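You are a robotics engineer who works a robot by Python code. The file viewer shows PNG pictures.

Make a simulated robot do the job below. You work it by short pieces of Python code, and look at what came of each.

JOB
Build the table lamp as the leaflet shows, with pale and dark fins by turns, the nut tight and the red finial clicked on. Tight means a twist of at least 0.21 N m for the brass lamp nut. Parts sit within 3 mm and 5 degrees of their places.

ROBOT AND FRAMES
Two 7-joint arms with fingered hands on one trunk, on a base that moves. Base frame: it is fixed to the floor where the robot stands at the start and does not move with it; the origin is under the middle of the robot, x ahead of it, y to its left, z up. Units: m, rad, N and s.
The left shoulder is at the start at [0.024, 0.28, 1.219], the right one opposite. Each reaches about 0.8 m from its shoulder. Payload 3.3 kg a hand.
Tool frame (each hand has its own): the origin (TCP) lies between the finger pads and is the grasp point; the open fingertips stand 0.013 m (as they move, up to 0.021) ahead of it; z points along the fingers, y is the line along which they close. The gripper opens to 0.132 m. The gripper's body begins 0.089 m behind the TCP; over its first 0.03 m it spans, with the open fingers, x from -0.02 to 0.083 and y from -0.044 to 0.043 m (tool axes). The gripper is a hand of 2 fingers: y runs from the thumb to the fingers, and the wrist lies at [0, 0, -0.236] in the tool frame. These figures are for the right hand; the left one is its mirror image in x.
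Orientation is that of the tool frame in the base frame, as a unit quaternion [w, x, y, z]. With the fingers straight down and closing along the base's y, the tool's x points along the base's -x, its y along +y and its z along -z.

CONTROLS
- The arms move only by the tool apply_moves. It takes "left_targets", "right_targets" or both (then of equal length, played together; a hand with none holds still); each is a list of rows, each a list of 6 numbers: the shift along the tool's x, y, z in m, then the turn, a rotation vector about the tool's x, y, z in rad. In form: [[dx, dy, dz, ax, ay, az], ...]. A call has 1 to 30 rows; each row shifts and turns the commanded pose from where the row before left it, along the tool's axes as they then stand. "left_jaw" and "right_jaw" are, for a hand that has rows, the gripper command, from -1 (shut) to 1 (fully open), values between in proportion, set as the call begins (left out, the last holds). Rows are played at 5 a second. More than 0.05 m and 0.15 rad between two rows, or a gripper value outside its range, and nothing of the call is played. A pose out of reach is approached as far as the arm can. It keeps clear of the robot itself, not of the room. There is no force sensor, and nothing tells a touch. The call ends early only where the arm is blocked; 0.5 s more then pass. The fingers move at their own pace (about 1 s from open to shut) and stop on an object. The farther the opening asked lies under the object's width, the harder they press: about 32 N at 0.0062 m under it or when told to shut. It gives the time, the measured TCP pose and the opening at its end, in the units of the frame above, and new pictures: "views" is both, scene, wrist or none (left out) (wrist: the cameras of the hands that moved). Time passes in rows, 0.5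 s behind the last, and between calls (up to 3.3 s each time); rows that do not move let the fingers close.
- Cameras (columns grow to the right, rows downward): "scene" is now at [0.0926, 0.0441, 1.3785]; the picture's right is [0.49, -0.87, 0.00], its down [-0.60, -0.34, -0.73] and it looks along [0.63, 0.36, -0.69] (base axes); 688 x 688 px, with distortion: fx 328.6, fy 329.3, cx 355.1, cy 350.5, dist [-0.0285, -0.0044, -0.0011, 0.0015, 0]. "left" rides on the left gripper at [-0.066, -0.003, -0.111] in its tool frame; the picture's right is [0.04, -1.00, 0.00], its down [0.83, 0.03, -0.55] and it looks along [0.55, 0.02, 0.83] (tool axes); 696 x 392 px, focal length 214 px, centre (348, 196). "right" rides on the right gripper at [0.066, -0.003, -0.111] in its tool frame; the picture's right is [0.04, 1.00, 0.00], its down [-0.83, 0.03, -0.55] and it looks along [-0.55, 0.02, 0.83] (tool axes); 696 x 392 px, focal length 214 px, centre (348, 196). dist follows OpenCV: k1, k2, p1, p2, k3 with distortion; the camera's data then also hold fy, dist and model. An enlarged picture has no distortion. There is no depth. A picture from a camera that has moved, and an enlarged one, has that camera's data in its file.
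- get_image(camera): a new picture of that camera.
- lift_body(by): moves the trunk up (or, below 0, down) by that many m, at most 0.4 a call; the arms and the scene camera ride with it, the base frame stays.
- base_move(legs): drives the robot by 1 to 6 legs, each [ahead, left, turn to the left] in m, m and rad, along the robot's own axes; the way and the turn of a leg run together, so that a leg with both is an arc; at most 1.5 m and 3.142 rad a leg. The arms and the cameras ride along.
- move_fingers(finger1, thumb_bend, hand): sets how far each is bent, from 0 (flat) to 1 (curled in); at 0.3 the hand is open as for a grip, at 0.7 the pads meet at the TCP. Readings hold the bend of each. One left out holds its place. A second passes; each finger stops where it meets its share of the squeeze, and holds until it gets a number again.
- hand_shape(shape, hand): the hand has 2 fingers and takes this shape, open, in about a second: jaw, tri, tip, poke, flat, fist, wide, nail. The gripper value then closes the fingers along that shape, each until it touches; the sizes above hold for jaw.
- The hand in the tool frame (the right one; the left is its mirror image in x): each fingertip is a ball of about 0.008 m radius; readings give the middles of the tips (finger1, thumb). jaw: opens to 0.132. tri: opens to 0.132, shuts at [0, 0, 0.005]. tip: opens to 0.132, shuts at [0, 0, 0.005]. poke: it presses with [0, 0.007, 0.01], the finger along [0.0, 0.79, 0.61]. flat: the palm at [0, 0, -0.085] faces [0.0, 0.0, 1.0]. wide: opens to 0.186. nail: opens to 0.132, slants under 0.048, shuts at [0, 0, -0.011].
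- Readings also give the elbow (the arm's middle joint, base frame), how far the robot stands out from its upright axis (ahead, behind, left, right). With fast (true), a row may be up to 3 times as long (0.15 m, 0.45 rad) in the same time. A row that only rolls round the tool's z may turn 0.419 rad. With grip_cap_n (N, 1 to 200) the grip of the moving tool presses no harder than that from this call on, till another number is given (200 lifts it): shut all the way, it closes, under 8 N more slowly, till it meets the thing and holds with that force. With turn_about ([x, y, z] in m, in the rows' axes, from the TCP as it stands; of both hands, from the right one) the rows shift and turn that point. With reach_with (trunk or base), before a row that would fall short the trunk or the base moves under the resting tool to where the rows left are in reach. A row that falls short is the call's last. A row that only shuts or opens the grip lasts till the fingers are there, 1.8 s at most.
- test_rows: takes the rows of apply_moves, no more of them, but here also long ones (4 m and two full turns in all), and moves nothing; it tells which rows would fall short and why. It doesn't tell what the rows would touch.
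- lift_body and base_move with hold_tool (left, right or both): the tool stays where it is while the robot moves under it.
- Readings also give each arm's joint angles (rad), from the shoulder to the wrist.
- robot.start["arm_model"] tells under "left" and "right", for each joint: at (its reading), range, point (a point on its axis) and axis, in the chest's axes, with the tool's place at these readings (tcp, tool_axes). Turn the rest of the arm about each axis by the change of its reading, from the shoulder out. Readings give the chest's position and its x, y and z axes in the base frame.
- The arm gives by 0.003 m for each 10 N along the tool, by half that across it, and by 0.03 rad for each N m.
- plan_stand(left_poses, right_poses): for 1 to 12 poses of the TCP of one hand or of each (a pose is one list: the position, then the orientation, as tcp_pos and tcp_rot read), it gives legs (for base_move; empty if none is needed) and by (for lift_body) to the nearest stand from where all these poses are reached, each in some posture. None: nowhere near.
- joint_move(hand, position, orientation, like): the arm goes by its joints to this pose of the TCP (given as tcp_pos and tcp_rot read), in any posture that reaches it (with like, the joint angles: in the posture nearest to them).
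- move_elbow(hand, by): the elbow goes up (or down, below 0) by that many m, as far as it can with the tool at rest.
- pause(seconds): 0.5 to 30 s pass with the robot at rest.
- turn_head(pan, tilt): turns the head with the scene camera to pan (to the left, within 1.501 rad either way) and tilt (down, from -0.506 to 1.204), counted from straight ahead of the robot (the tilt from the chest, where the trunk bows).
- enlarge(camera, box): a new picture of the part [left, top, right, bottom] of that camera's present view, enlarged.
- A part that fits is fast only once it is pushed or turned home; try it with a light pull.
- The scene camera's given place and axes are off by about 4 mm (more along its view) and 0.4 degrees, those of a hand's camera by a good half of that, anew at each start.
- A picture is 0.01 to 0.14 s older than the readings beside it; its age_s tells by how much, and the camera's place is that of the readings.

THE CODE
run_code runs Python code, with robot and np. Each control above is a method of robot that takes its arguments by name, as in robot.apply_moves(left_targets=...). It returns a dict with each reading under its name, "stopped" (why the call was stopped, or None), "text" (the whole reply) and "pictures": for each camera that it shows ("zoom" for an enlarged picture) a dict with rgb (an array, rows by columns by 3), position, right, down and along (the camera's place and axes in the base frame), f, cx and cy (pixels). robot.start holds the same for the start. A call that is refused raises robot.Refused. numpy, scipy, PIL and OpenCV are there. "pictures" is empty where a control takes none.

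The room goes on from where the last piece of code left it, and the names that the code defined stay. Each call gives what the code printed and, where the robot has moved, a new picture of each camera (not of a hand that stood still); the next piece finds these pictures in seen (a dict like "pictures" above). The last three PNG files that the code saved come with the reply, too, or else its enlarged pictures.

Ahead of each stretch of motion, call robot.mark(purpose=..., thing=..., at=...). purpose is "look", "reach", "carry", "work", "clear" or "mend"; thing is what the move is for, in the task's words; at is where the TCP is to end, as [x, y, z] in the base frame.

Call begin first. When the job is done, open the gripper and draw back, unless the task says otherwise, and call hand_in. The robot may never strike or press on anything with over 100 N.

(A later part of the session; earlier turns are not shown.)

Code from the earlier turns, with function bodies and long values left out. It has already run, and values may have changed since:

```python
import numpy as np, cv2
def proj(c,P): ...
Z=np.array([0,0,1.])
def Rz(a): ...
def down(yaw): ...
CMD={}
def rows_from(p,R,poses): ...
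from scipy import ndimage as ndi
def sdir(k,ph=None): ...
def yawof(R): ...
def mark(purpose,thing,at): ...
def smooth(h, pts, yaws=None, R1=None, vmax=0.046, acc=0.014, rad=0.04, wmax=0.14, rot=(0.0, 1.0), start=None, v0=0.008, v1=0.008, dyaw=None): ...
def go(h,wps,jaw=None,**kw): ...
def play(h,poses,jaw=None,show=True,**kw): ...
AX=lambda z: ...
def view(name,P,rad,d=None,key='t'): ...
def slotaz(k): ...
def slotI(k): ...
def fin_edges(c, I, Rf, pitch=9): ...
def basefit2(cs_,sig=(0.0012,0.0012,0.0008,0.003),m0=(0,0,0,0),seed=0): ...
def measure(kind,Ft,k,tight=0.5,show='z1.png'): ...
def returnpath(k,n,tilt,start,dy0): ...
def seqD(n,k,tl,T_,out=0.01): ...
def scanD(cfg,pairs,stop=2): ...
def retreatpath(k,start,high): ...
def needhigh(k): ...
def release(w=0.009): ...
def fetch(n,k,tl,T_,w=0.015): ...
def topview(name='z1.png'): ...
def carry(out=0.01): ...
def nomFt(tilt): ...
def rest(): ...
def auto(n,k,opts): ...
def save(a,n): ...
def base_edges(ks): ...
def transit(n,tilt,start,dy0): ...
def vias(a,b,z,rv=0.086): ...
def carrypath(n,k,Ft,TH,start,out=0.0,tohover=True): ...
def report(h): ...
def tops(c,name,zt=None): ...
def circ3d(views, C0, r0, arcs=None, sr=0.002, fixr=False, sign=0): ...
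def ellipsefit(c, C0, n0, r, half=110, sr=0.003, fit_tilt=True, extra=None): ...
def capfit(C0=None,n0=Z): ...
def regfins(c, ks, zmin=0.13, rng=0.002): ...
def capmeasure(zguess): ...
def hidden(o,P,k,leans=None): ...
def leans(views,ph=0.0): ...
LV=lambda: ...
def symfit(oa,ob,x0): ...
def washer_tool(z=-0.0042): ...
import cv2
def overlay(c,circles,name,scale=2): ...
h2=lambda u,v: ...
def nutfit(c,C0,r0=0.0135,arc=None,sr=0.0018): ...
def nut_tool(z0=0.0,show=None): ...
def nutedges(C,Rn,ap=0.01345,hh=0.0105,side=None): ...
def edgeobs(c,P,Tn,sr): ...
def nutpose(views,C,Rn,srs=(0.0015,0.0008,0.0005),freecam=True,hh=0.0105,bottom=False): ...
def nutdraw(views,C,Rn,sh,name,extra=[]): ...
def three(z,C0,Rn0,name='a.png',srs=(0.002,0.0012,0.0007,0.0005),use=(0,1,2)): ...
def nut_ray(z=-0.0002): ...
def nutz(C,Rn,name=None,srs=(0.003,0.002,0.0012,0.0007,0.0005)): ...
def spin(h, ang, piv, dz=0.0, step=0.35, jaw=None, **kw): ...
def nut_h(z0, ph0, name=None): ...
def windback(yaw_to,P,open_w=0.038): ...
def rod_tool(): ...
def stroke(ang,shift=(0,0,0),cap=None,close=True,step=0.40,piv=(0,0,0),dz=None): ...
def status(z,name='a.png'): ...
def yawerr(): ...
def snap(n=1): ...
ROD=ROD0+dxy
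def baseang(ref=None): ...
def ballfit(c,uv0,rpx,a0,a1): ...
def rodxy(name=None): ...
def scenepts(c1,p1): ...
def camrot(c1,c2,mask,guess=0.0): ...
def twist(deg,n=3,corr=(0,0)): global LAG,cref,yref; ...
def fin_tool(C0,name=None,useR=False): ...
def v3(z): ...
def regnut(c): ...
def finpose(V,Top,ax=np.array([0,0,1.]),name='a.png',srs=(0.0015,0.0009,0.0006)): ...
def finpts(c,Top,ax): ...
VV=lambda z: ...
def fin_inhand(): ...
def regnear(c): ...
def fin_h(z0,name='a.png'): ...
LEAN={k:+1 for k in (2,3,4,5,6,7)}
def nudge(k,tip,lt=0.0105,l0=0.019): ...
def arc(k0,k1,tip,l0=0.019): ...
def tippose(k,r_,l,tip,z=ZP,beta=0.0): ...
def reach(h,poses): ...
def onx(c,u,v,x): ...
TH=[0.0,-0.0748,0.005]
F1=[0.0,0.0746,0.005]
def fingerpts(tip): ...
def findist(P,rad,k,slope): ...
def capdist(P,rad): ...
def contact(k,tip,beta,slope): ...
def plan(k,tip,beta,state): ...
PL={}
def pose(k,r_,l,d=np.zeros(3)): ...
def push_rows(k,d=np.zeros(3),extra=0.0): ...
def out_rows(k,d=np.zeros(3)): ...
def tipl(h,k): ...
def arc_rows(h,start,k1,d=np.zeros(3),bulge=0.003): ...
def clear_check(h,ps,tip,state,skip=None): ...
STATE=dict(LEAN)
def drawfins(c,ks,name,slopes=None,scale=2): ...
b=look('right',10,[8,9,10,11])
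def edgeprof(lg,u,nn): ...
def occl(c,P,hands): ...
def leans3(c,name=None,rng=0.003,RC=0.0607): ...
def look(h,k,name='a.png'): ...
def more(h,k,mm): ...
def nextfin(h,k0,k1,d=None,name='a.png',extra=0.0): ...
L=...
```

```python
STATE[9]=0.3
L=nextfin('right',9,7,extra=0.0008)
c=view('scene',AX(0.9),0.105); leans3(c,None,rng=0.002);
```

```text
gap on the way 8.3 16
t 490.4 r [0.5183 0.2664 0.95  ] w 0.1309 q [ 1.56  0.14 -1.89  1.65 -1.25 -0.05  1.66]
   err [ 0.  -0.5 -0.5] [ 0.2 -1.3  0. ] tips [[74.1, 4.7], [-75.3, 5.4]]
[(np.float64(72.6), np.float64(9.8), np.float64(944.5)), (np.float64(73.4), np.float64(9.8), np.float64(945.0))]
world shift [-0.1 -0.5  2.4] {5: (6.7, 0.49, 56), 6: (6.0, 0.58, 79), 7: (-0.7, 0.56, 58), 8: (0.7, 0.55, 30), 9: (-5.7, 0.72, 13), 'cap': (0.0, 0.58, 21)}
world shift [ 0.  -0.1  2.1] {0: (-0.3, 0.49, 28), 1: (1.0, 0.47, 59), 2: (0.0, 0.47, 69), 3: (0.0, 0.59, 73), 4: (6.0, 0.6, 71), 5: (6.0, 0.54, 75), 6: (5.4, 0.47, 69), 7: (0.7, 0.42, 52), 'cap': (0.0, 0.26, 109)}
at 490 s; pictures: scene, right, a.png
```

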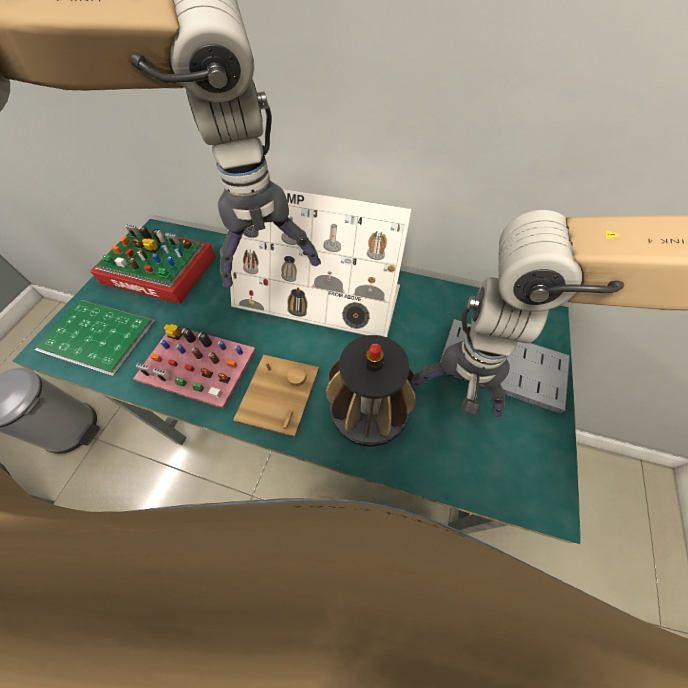

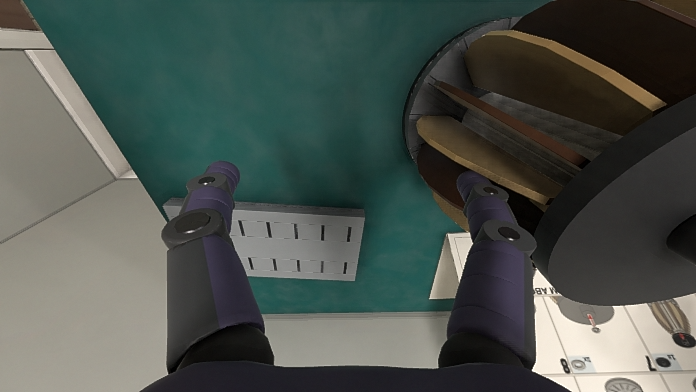

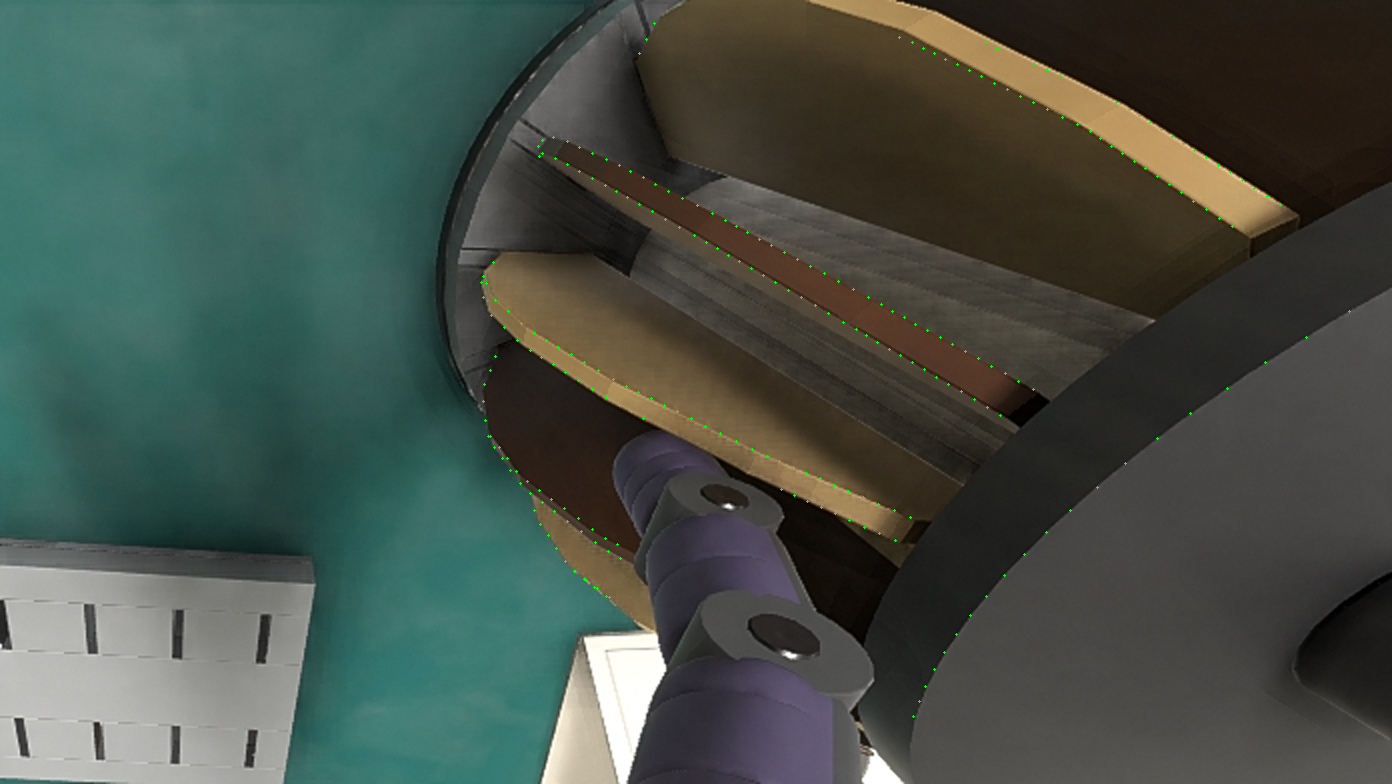

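```python
prev=7
for k,nm in ((6,'a.png'),(5,'b.png'),(4,'c.png')):
    L=nextfin('right',prev,k,extra=0.0010,name=nm)
    if L.get(k,0)>0.0:
        more('right',k,min(2.0,L[k]*0.76+0.8)); L=look('right',k,nm)
    prev=k
c=view('scene',AX(0.9),0.105); leans3(c,None,rng=0.0025);
```

```text
gap on the way 7.1 15
t 493.6 r [0.4509 0.2642 0.9505] w 0.1309 q [ 1.58  0.06 -1.94  1.88 -1.22 -0.12  2.41]
   err [-0.4 -0.8  1. ] [-1.5 -2.   0.5] tips [[74.1, 4.7], [-75.3, 5.4]]
[(np.float64(73.0), np.float64(9.2), np.float64(946.1)), (np.float64(74.4), np.float64(8.3), np.float64(945.7))]
world shift [-0.2 -0.1  3.5] {4: (7.1, 0.52, 57), 5: (6.4, 0.63, 79), 6: (-1.7, 0.43, 57), 7: (1.0, 0.57, 30), 8: (3.7, 0.63, 13), 'cap': (0.0, 0.59, 21)}
gap on the way 7.1 14
t 496.8 r [0.4087 0.2809 0.9508] w 0.1309 q [ 1.57 -0.06 -1.9   1.92 -1.26 -0.12  2.75]
   err [-0.8 -1.8  0.4] [-0.4 -1.7  0.8] tips [[74.1, 4.7], [-75.3, 5.4]]
[(np.float64(73.9), np.float64(9.8), np.float64(945.1)), (np.float64(73.6), np.float64(9.8), np.float64(945.5))]
world shift [-0.2 -1.   2.8] {3: (1.3, 0.44, 58), 4: (6.4, 0.5, 86), 5: (-0.7, 0.61, 62), 6: (0.3, 0.5, 39), 7: (3.0, 0.61, 30), 'cap': (0.0, 0.42, 17)}
gap on the way 7.0 14
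t 499.8 r [0.392  0.3036 0.9504] w 0.1309 q [ 1.6  -0.16 -1.93  1.87 -1.21 -0.08  2.73]
   err [ 0.3 -2.2  0.6] [ 0.1 -0.1  0.4] tips [[74.1, 4.7], [-75.3, 5.4]]
[(np.float64(72.3), np.float64(11.7), np.float64(945.3)), (np.float64(71.7), np.float64(9.7), np.float64(945.3))]
world shift [-0.1 -1.5  2.9] {1: (-4.0, 0.36, 32), 2: (2.0, 0.36, 78), 3: (0.7, 0.46, 88), 4: (0.3, 0.56, 57), 5: (0.3, 0.55, 46), 6: (-0.7, 0.5, 54), 7: (-1.7, 0.58, 39), 'cap': (0.0, 0.47, 15)}
t 500.5 r [0.3903 0.3034 0.9508] w 0.1309 q [ 1.6  -0.16 -1.93  1.86 -1.21 -0.08  2.73]
   err [0.9 1.1 1. ] [-1.2 -1.3  0.8] tips [[74.1, 4.7], [-75.3, 5.4]]
[(np.float64(70.4), np.float64(8.0), np.float64(945.8)), (np.float64(73.4), np.float64(9.3), np.float64(945.7))]
world shift [1.  0.4 2.9] {1: (-5.0, 0.41, 35), 2: (1.3, 0.34, 76), 3: (0.3, 0.43, 86), 4: (-2.4, 0.51, 47), 5: (-0.3, 0.51, 46), 6: (-0.7, 0.47, 52), 7: (0.7, 0.63, 36), 'cap': (0.0, 0.46, 16)}
world shift [0.5 0.1 1.4] {0: (0.7, 0.48, 28), 1: (0.7, 0.48, 60), 2: (-0.3, 0.46, 69), 3: (0.0, 0.55, 73), 4: (-2.4, 0.6, 58), 5: (0.0, 0.47, 41), 6: (-0.7, 0.3, 59), 7: (-5.4, 0.15, 60), 8: (5.7, 0.49, 36), 'cap': (0.0, 0.24, 106)}
at 501 s; pictures: scene, right, a.png, b.png, c.png
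```

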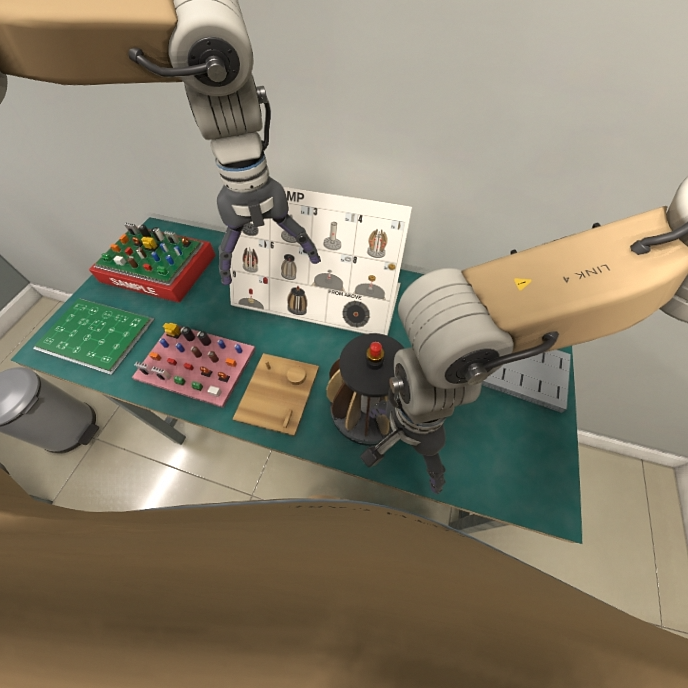

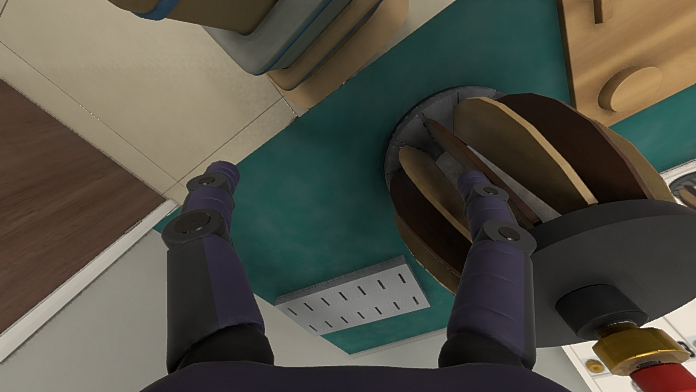

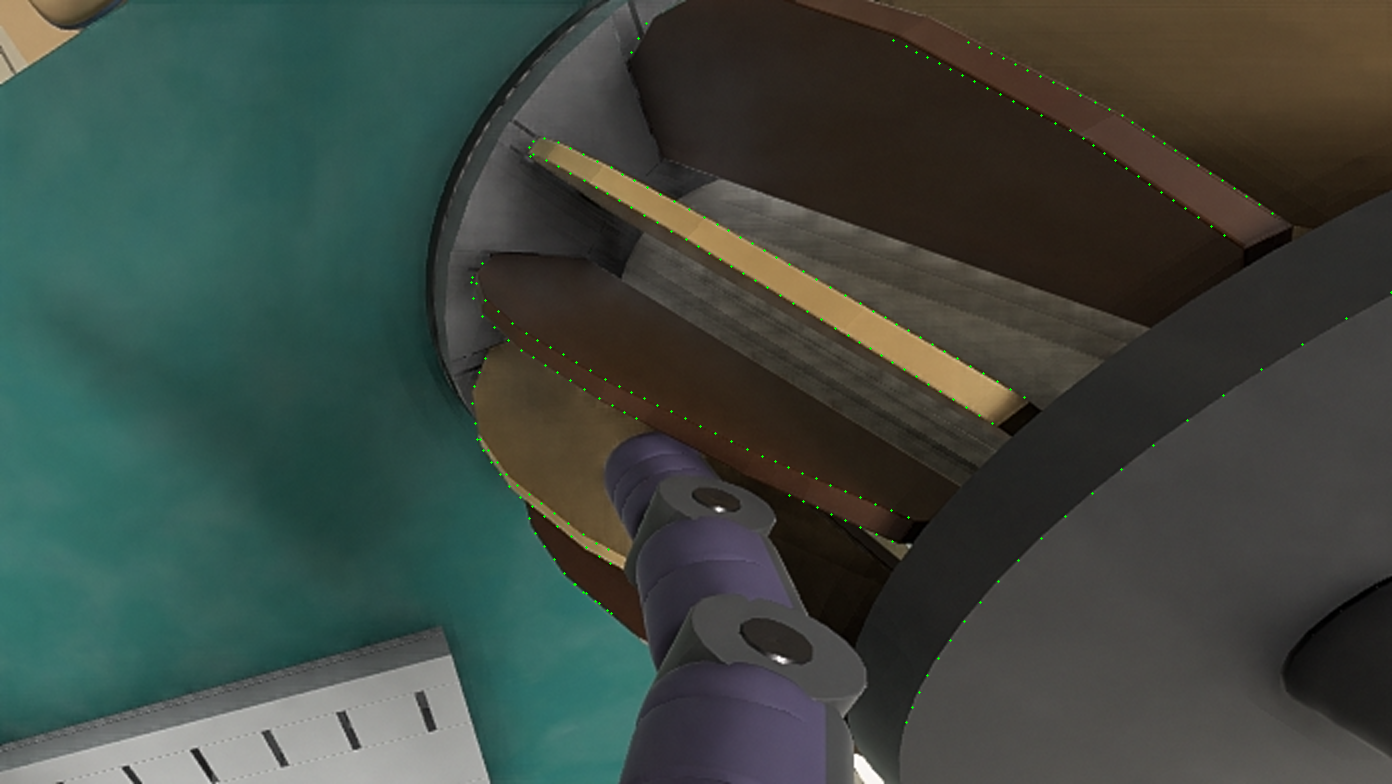

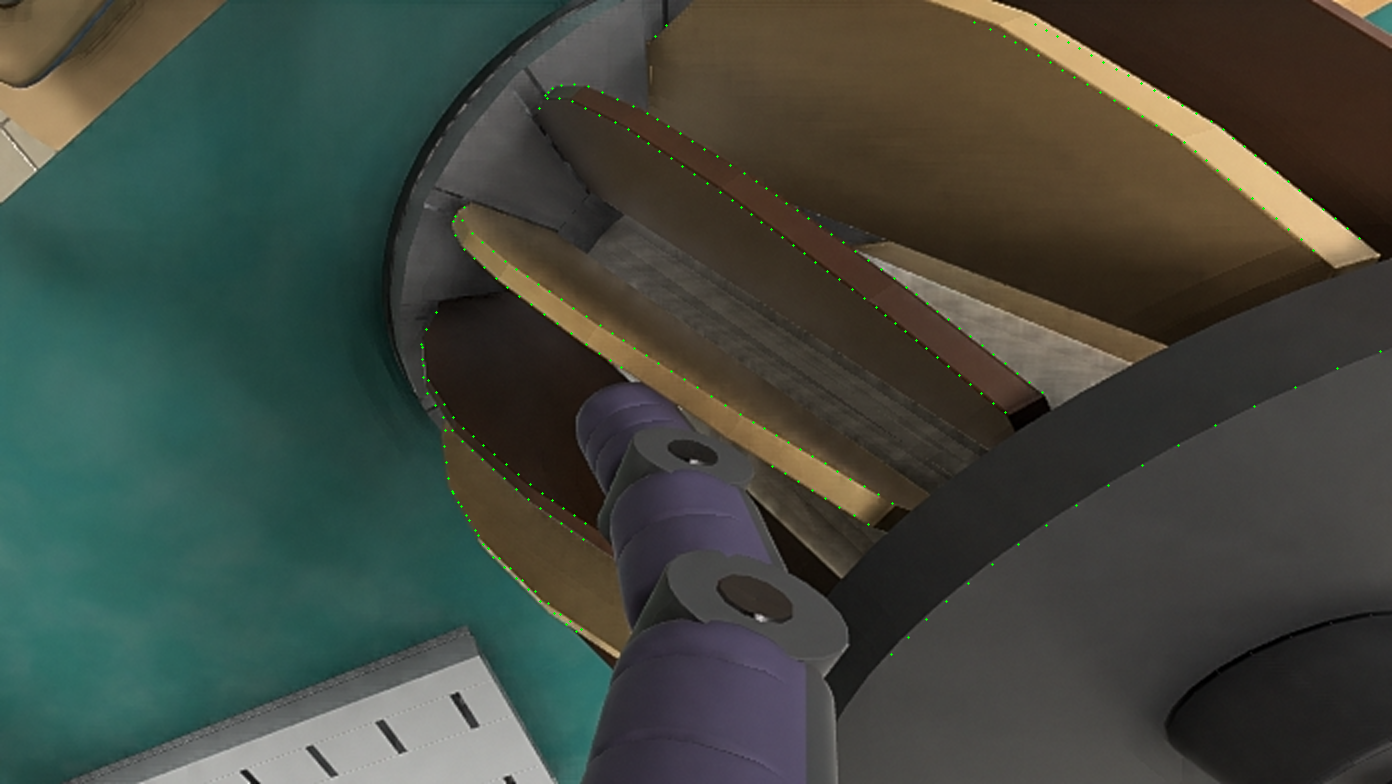

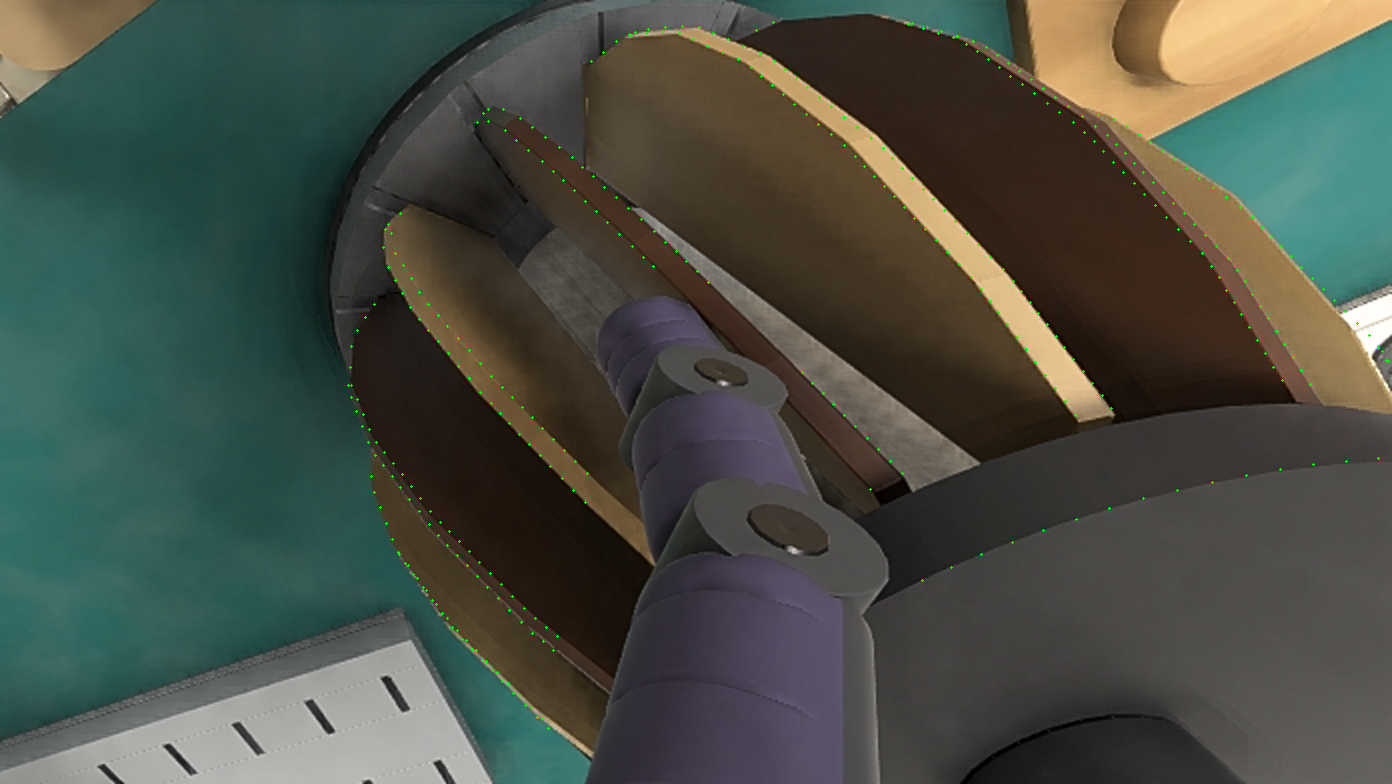

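```python
o=[pose(4,r_,l) for r_,l in ((0.073,0.012),(0.080,0.0155),(0.091,0.016))]
p0,R0=o[-1]; restR=np.array([0.625,0.26,1.08])
ps=o+smooth('right',[p0+[0.0,-0.035,0.09],[0.50,0.21,1.085],restR],R1=down(np.radians(135)),dyaw=np.radians(135)-yawof(R0),start=(p0,R0),rot=(0.2,1.0),v0=0.012,v1=0.008,rad=0.06)
STATE={k:0 for k in range(14)}
print(len(ps),clear_check('right',ps[2:],F1,STATE),clear_check('right',ps[2:],TH,STATE))
t=robot.test_rows(right_targets=rows_from(*CMD['right'],ps[:30]))['text']; print(t[:300])
if 'every row is in reach' in t:
    mark('clear','table lamp',restR); play('right',ps,show='right'); report('right')
    leans3(view('right',AX(0.91),0.10),'a.png',rng=0.004)
    leans3(view('left',AX(0.91),0.10),'b.png',rng=0.003)
    leans3(view('scene',AX(0.9),0.115),'c.png',rng=0.0025)
```

```text
26 12.9 128.2
every row is in reach
right fingertips at the last pose, as now bent (base frame): [[0.572, 0.207, 1.075], [0.678, 0.313, 1.075]]
t 506.4 r [0.6247 0.2587 1.0793] w 0.1309 q [ 2.05  0.09 -2.24  1.41 -1.02  0.56 -0.7 ]
   err [-0.8 -2.  -0.8] [-0.3 -1.3 -0.7] tips [[74.1, 4.7], [-75.3, 5.4]]
world shift [ 1.1 -0.4  1.4] {5: (-0.3, 0.53, 38), 6: (-0.3, 0.45, 53), 7: (-0.7, 0.51, 60), 8: (0.0, 0.58, 52), 9: (-6.4, 0.57, 52), 10: (-5.0, 0.45, 63), 11: (2.4, 0.51, 53), 12: (-2.0, 0.53, 20), 'cap': (0.0, 0.36, 87)}
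world shift [-0.2 -0.4  2.8] {0: (0.0, 0.51, 58), 1: (-0.7, 0.55, 54), 2: (-2.0, 0.51, 38), 12: (3.4, 0.45, 50), 13: (0.0, 0.61, 54), 'cap': (0.0, 0.43, 47)}
world shift [-0.1 -0.1  2.8] {0: (-1.0, 0.53, 26), 1: (1.0, 0.45, 52), 2: (0.0, 0.48, 60), 3: (0.0, 0.57, 65), 4: (1.0, 0.64, 62), 5: (-0.3, 0.62, 65), 6: (-0.7, 0.49, 60), 7: (-1.0, 0.51, 55), 8: (1.7, 0.51, 34), 'cap': (0.0, 0.26, 120)}
at 506 s; pictures: scene, right, a.png, b.png, c.png
```

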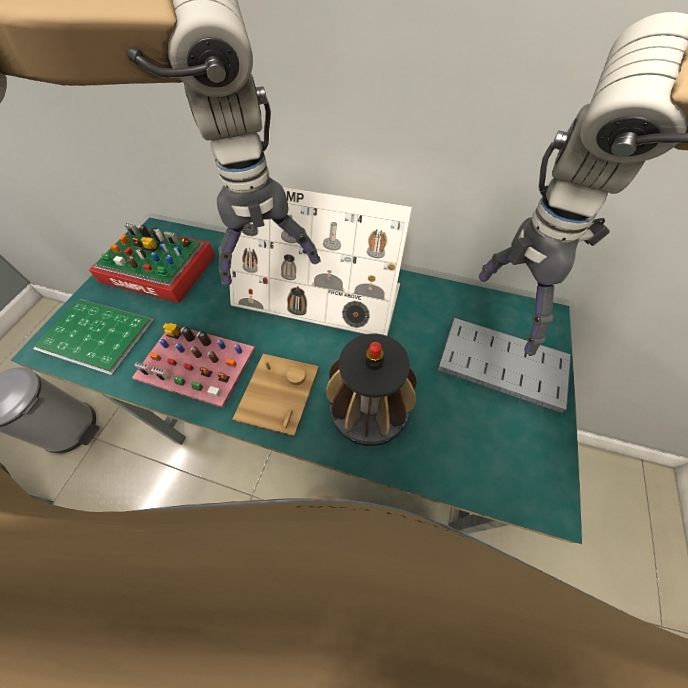

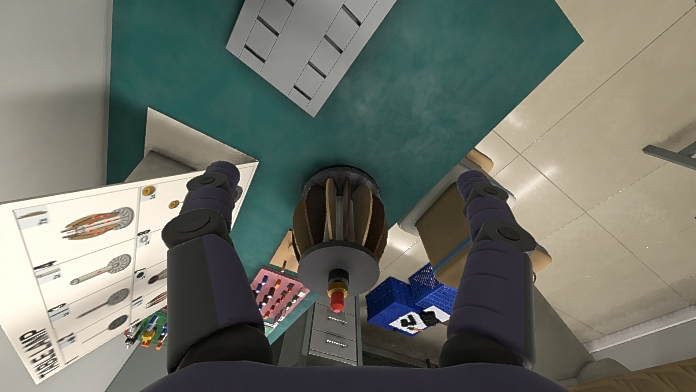

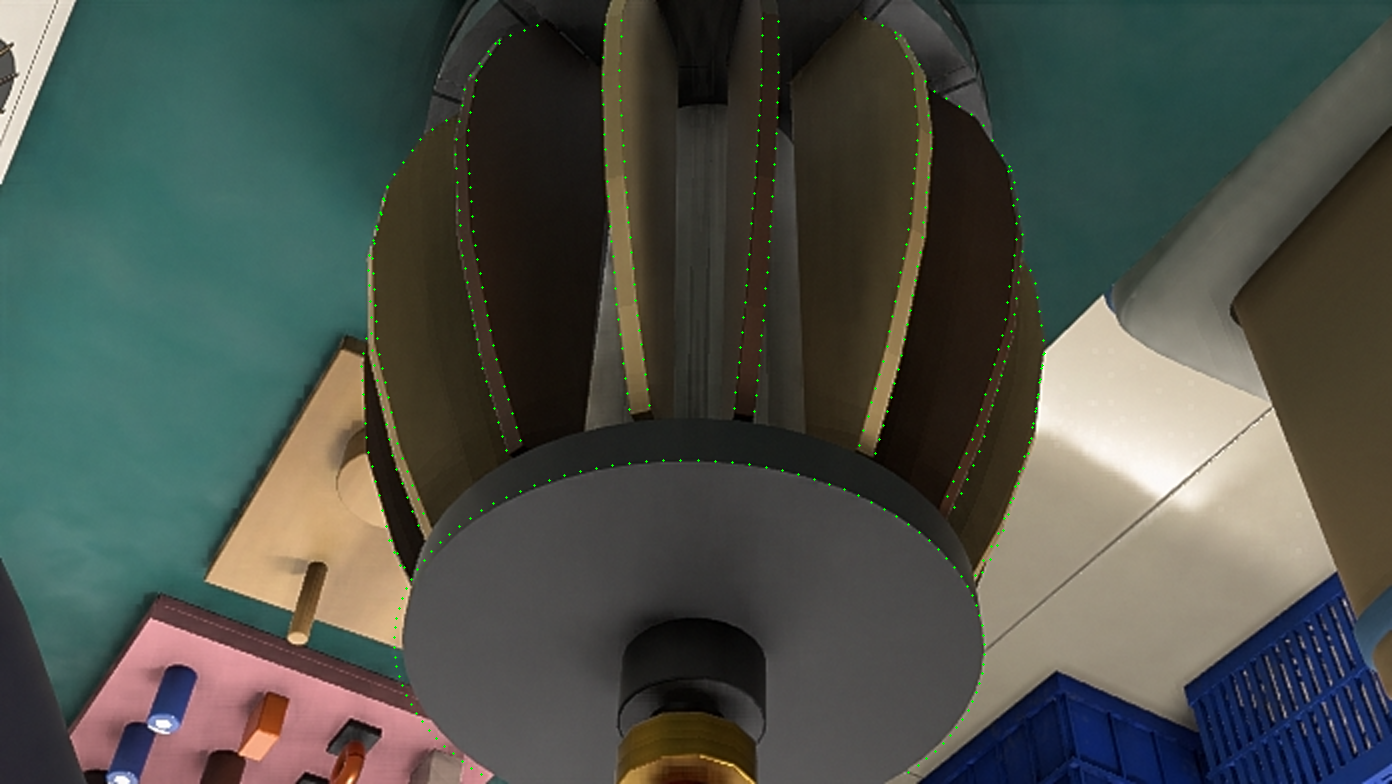

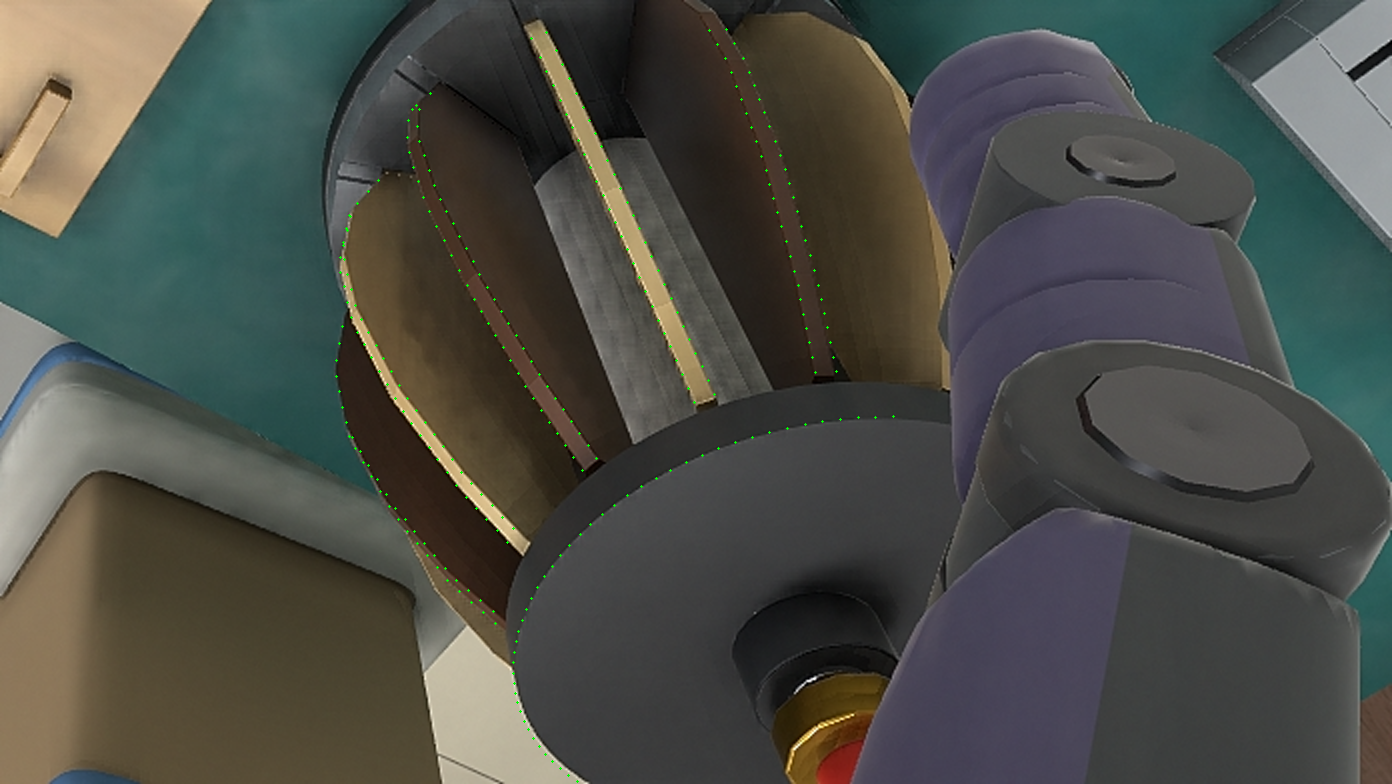

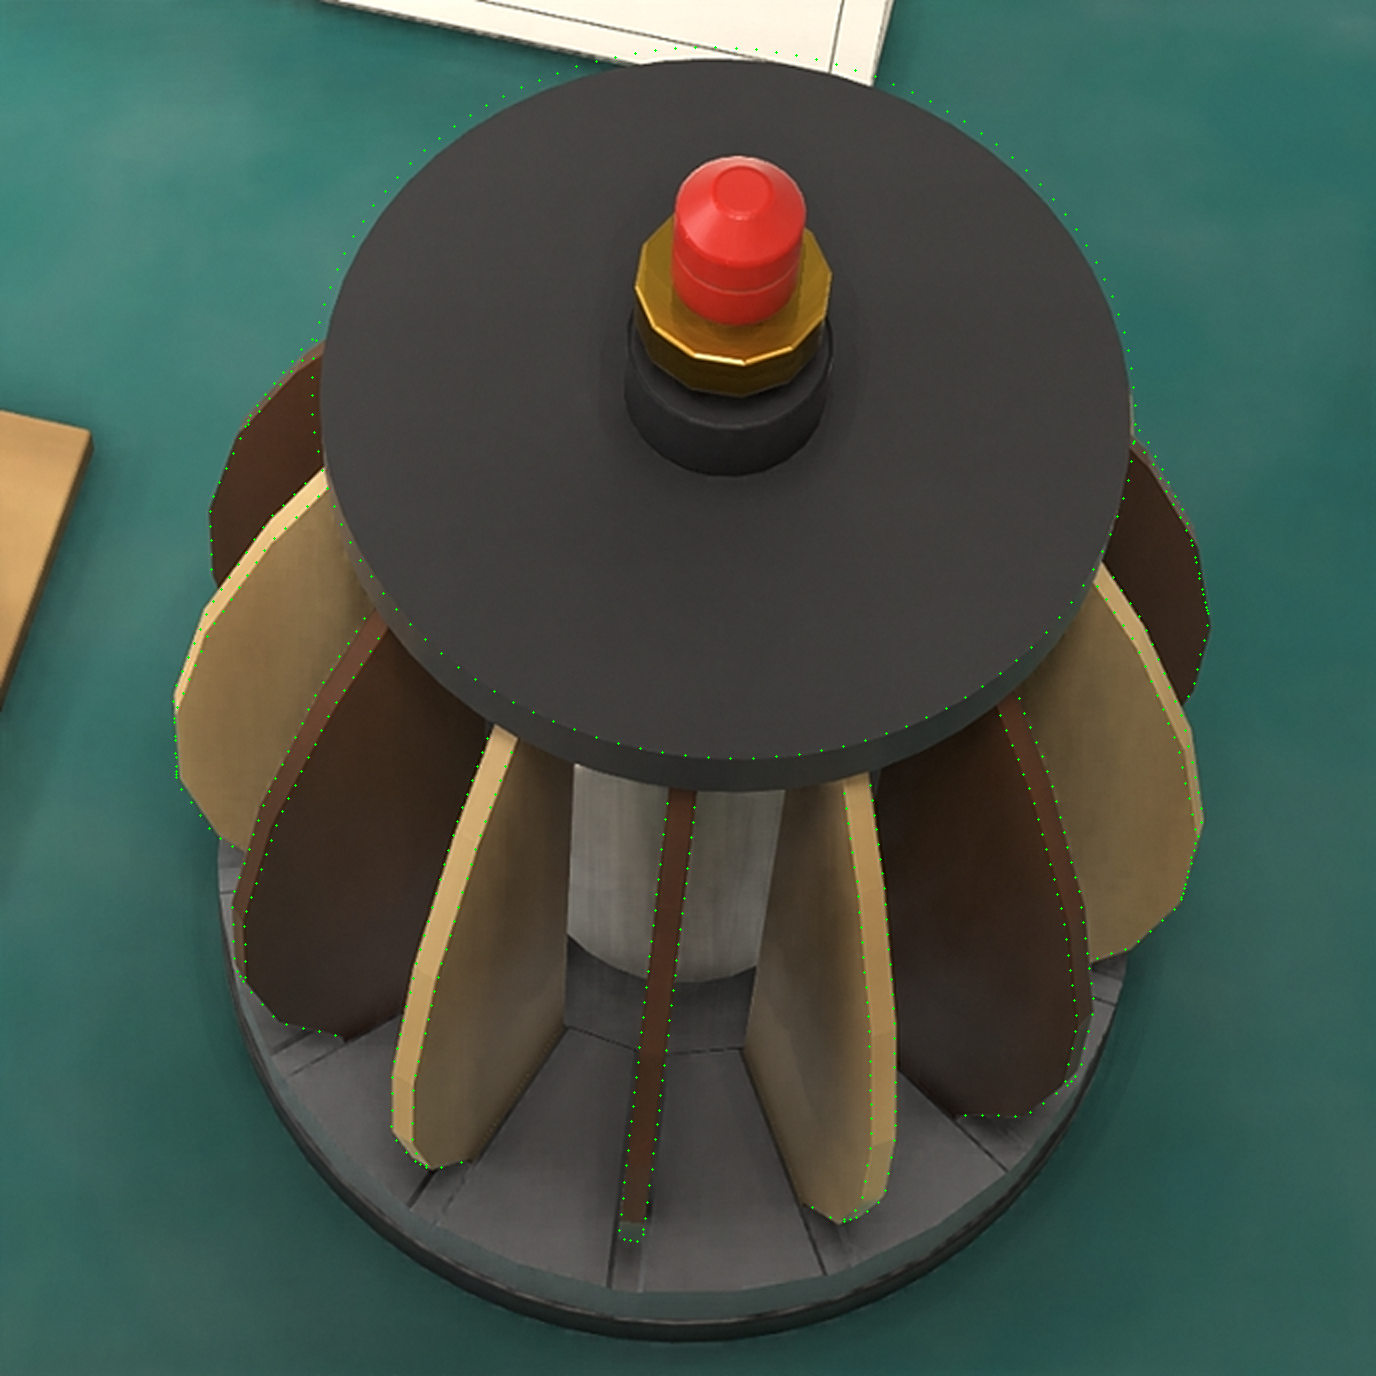

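```python
STATE.update({9:-1,10:-0.85,11:0.45,12:0.55})
st=dict(STATE)
for k,beta in ((10,45),(9,22)): PL[k]=plan(k,TH,beta,st); st[k]=0
q,Rq=pose(10,0.091,PL[10]['le'])
ps=smooth('right',[q+[0.004,-0.012,0.09],q],R1=Rq,rot=(0.0,0.7),v0=0.008,v1=0.008,rad=0.06,vmax=0.03)
print(len(ps),clear_check('right',ps,TH,STATE),clear_check('right',ps,F1,STATE))
pu=push_rows(10,extra=0.0008); ps=ps+pu
t=robot.test_rows(right_targets=rows_from(*CMD['right'],ps[:30]))['text']; print(t[:300])
if 'every row is in reach' in t:
    mark('mend','fins',ps[-1][0]); play('right',ps,show='right'); report('right'); print(tipl('right',10)); L=look('right',10)
```

```text
10 beta 45 touch 14.4 upright 9.8 entry 20.9 gaps [ 6.5  6.8 11.9] cap 9.2
9 beta 22 touch 14.5 upright 9.9 entry 19.0 gaps [ 4.5  4.1 12.1] cap 10.3
14 13.9 130.7
every row is in reach
right fingertips at the last pose, as now bent (base frame): [[0.654, 0.288, 0.945], [0.553, 0.397, 0.945]]
t 510.8 r [0.6041 0.3431 0.9504] w 0.1309 q [ 1.63 -0.25 -2.28  0.88 -1.    0.48 -2.3 ]
   err [1.1 1.6 0.5] [0.  0.4 0.4] tips [[74.1, 4.7], [-75.3, 5.4]]
[(np.float64(73.0), np.float64(7.9), np.float64(945.4)), (np.float64(71.9), np.float64(9.2), np.float64(945.5))]
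world shift [2.5 2.1 3.8] {7: (-4.0, 0.59, 29), 8: (-1.0, 0.51, 44), 9: (-7.4, 0.59, 44), 10: (2.0, 0.57, 60), 11: (1.3, 0.45, 87), 12: (-0.3, 0.43, 70), 13: (6.4, 0.28, 34), 'cap': (0.0, 0.32, 17)}
at 511 s; pictures: scene, right, a.png
```

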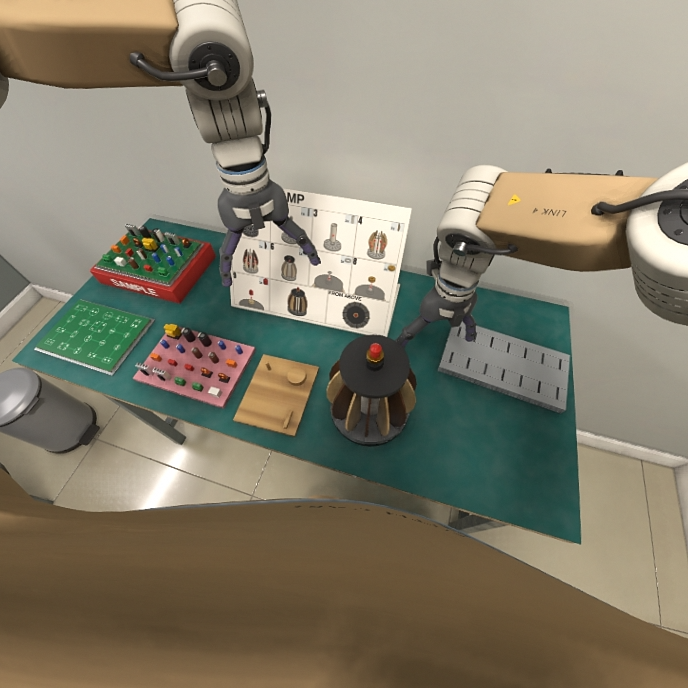

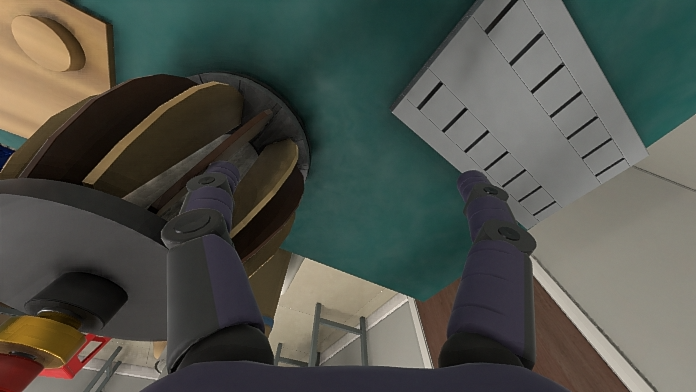

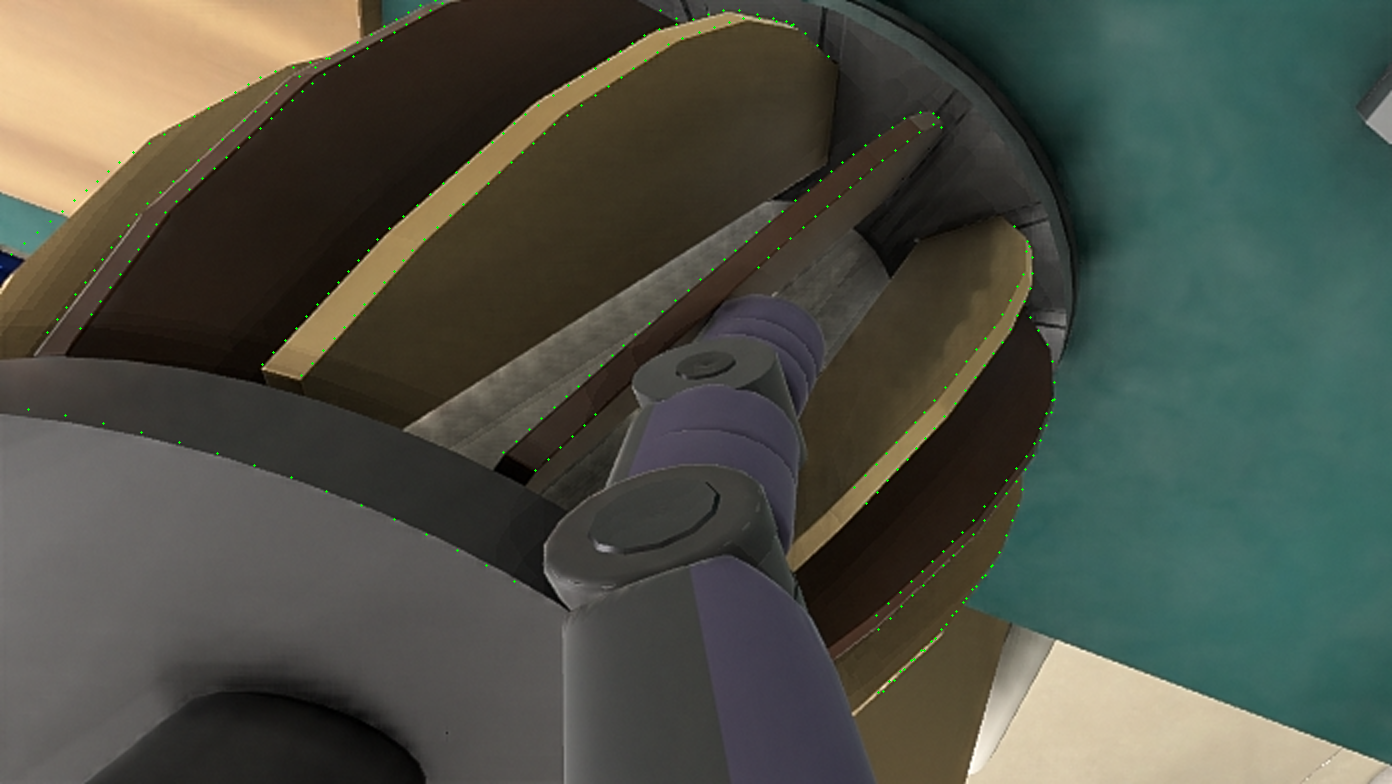

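```python
def ease_off(h,k):
    o=PL[k]; p,R=CMD[h]; t=LEAN[k]*sdir(k)[1]
    play(h,[(p+t*x*0.001,R) for x in (0.6,1.2,1.9,2.7,3.8,5.2)],show=h); report(h); print(tipl(h,k))
ease_off('right',10); L=look('right',10)
```

```text
t 512.3 r [0.602  0.3372 0.9489] w 0.1309 q [ 1.64 -0.22 -2.26  0.94 -1.    0.45 -2.29]
   err [-0.9  1.  -0.7] [-1.9 -0.3 -1.1] tips [[74.1, 4.7], [-75.3, 5.4]]
[(np.float64(71.0), np.float64(13.9), np.float64(944.3)), (np.float64(70.0), np.float64(15.2), np.float64(944.0))]
world shift [0.8 2.  2.6] {7: (-7.1, 0.61, 26), 8: (-1.7, 0.52, 42), 9: (-7.4, 0.59, 38), 10: (2.7, 0.51, 74), 11: (1.3, 0.43, 88), 12: (-0.3, 0.4, 70), 13: (7.4, 0.32, 24), 'cap': (0.0, 0.33, 17)}
at 512 s; pictures: scene, right, a.png
```

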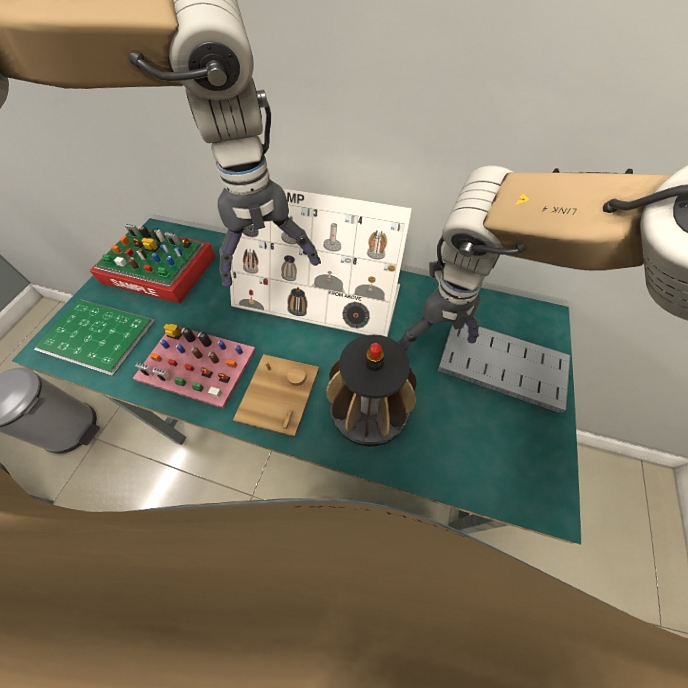

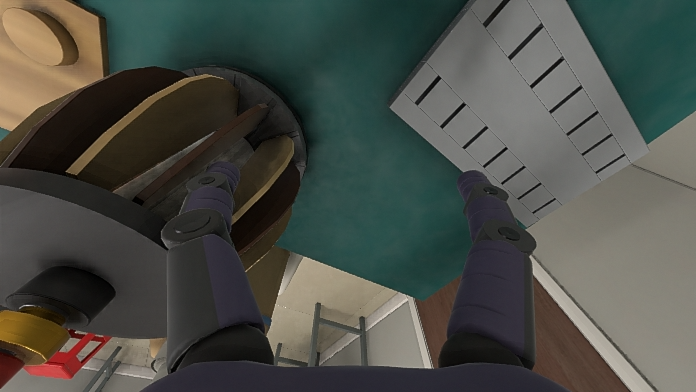

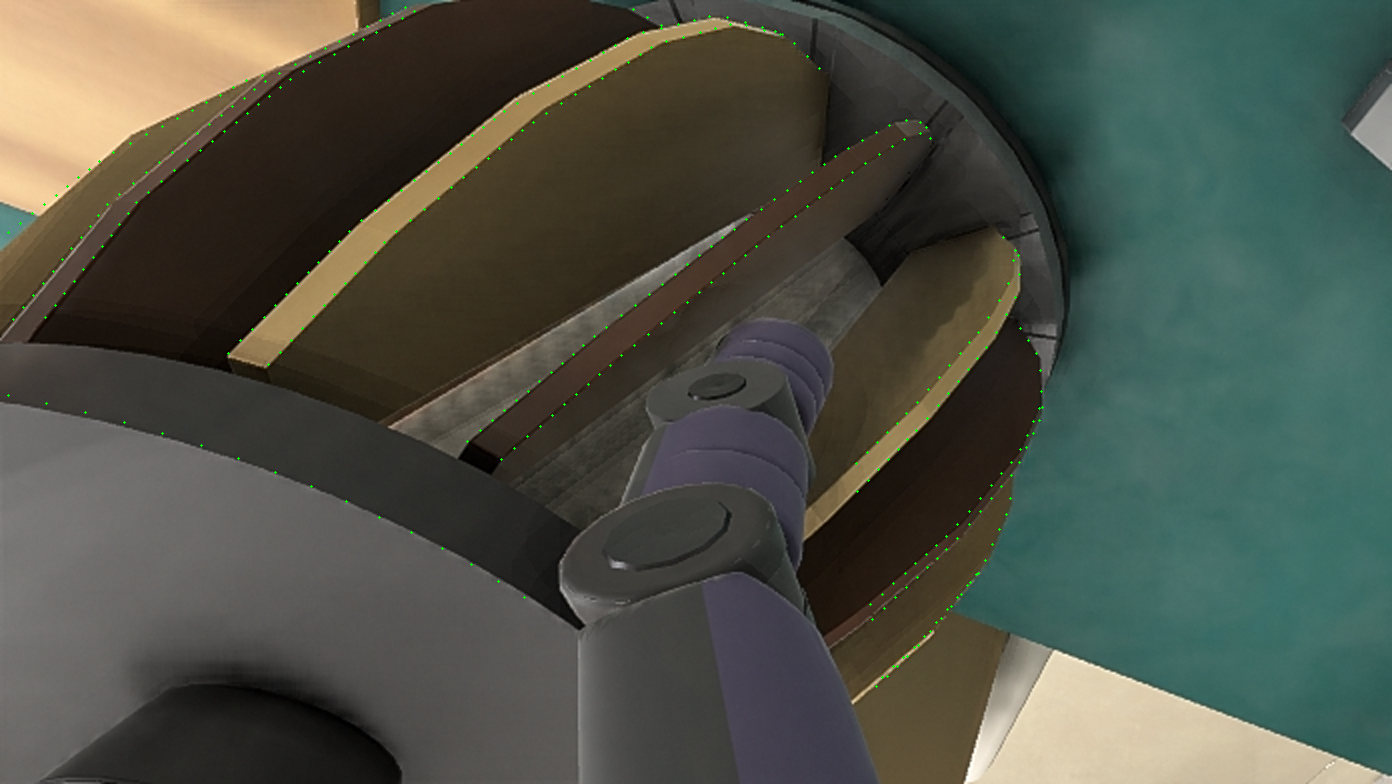

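```python
STATE[10]=0.5
o=[pose(10,r_,l) for r_,l in ((0.079,0.0165),(0.090,0.017))]; a_=arc_rows('right',o[-1],9); pu=push_rows(9,extra=0.0005); ps=o+a_+pu
print(clear_check('right',o+a_,TH,STATE))
t=robot.test_rows(right_targets=rows_from(*CMD['right'],ps))['text']; print(t[:100])
if 'every row is in reach' in t:
    mark('mend','fins',ps[-1][0]); play('right',ps,show='right'); report('right'); print(tipl('right',9)); L=look('right',9)
```

```text
9.5
every row is in reach
right fingertips at the last pose, as now bent (base frame): [[0.636, 0.253, 0
t 515.2 r [0.5895 0.3095 0.9499] w 0.1309 q [ 1.64 -0.07 -2.12  1.17 -1.07  0.27 -2.22]
   err [ 1.  -0.9 -0.1] [ 0.7 -0.7 -0.1] tips [[74.1, 4.7], [-75.3, 5.4]]
[(np.float64(73.3), np.float64(10.6), np.float64(944.7)), (np.float64(73.0), np.float64(10.4), np.float64(944.8))]
world shift [1.6 1.1 2.6] {7: (-6.0, 0.6, 29), 8: (-2.4, 0.5, 33), 9: (-1.0, 0.57, 60), 10: (2.7, 0.48, 84), 11: (1.0, 0.39, 54), 'cap': (0.0, 0.33, 17)}
at 515 s; pictures: scene, right, a.png
```

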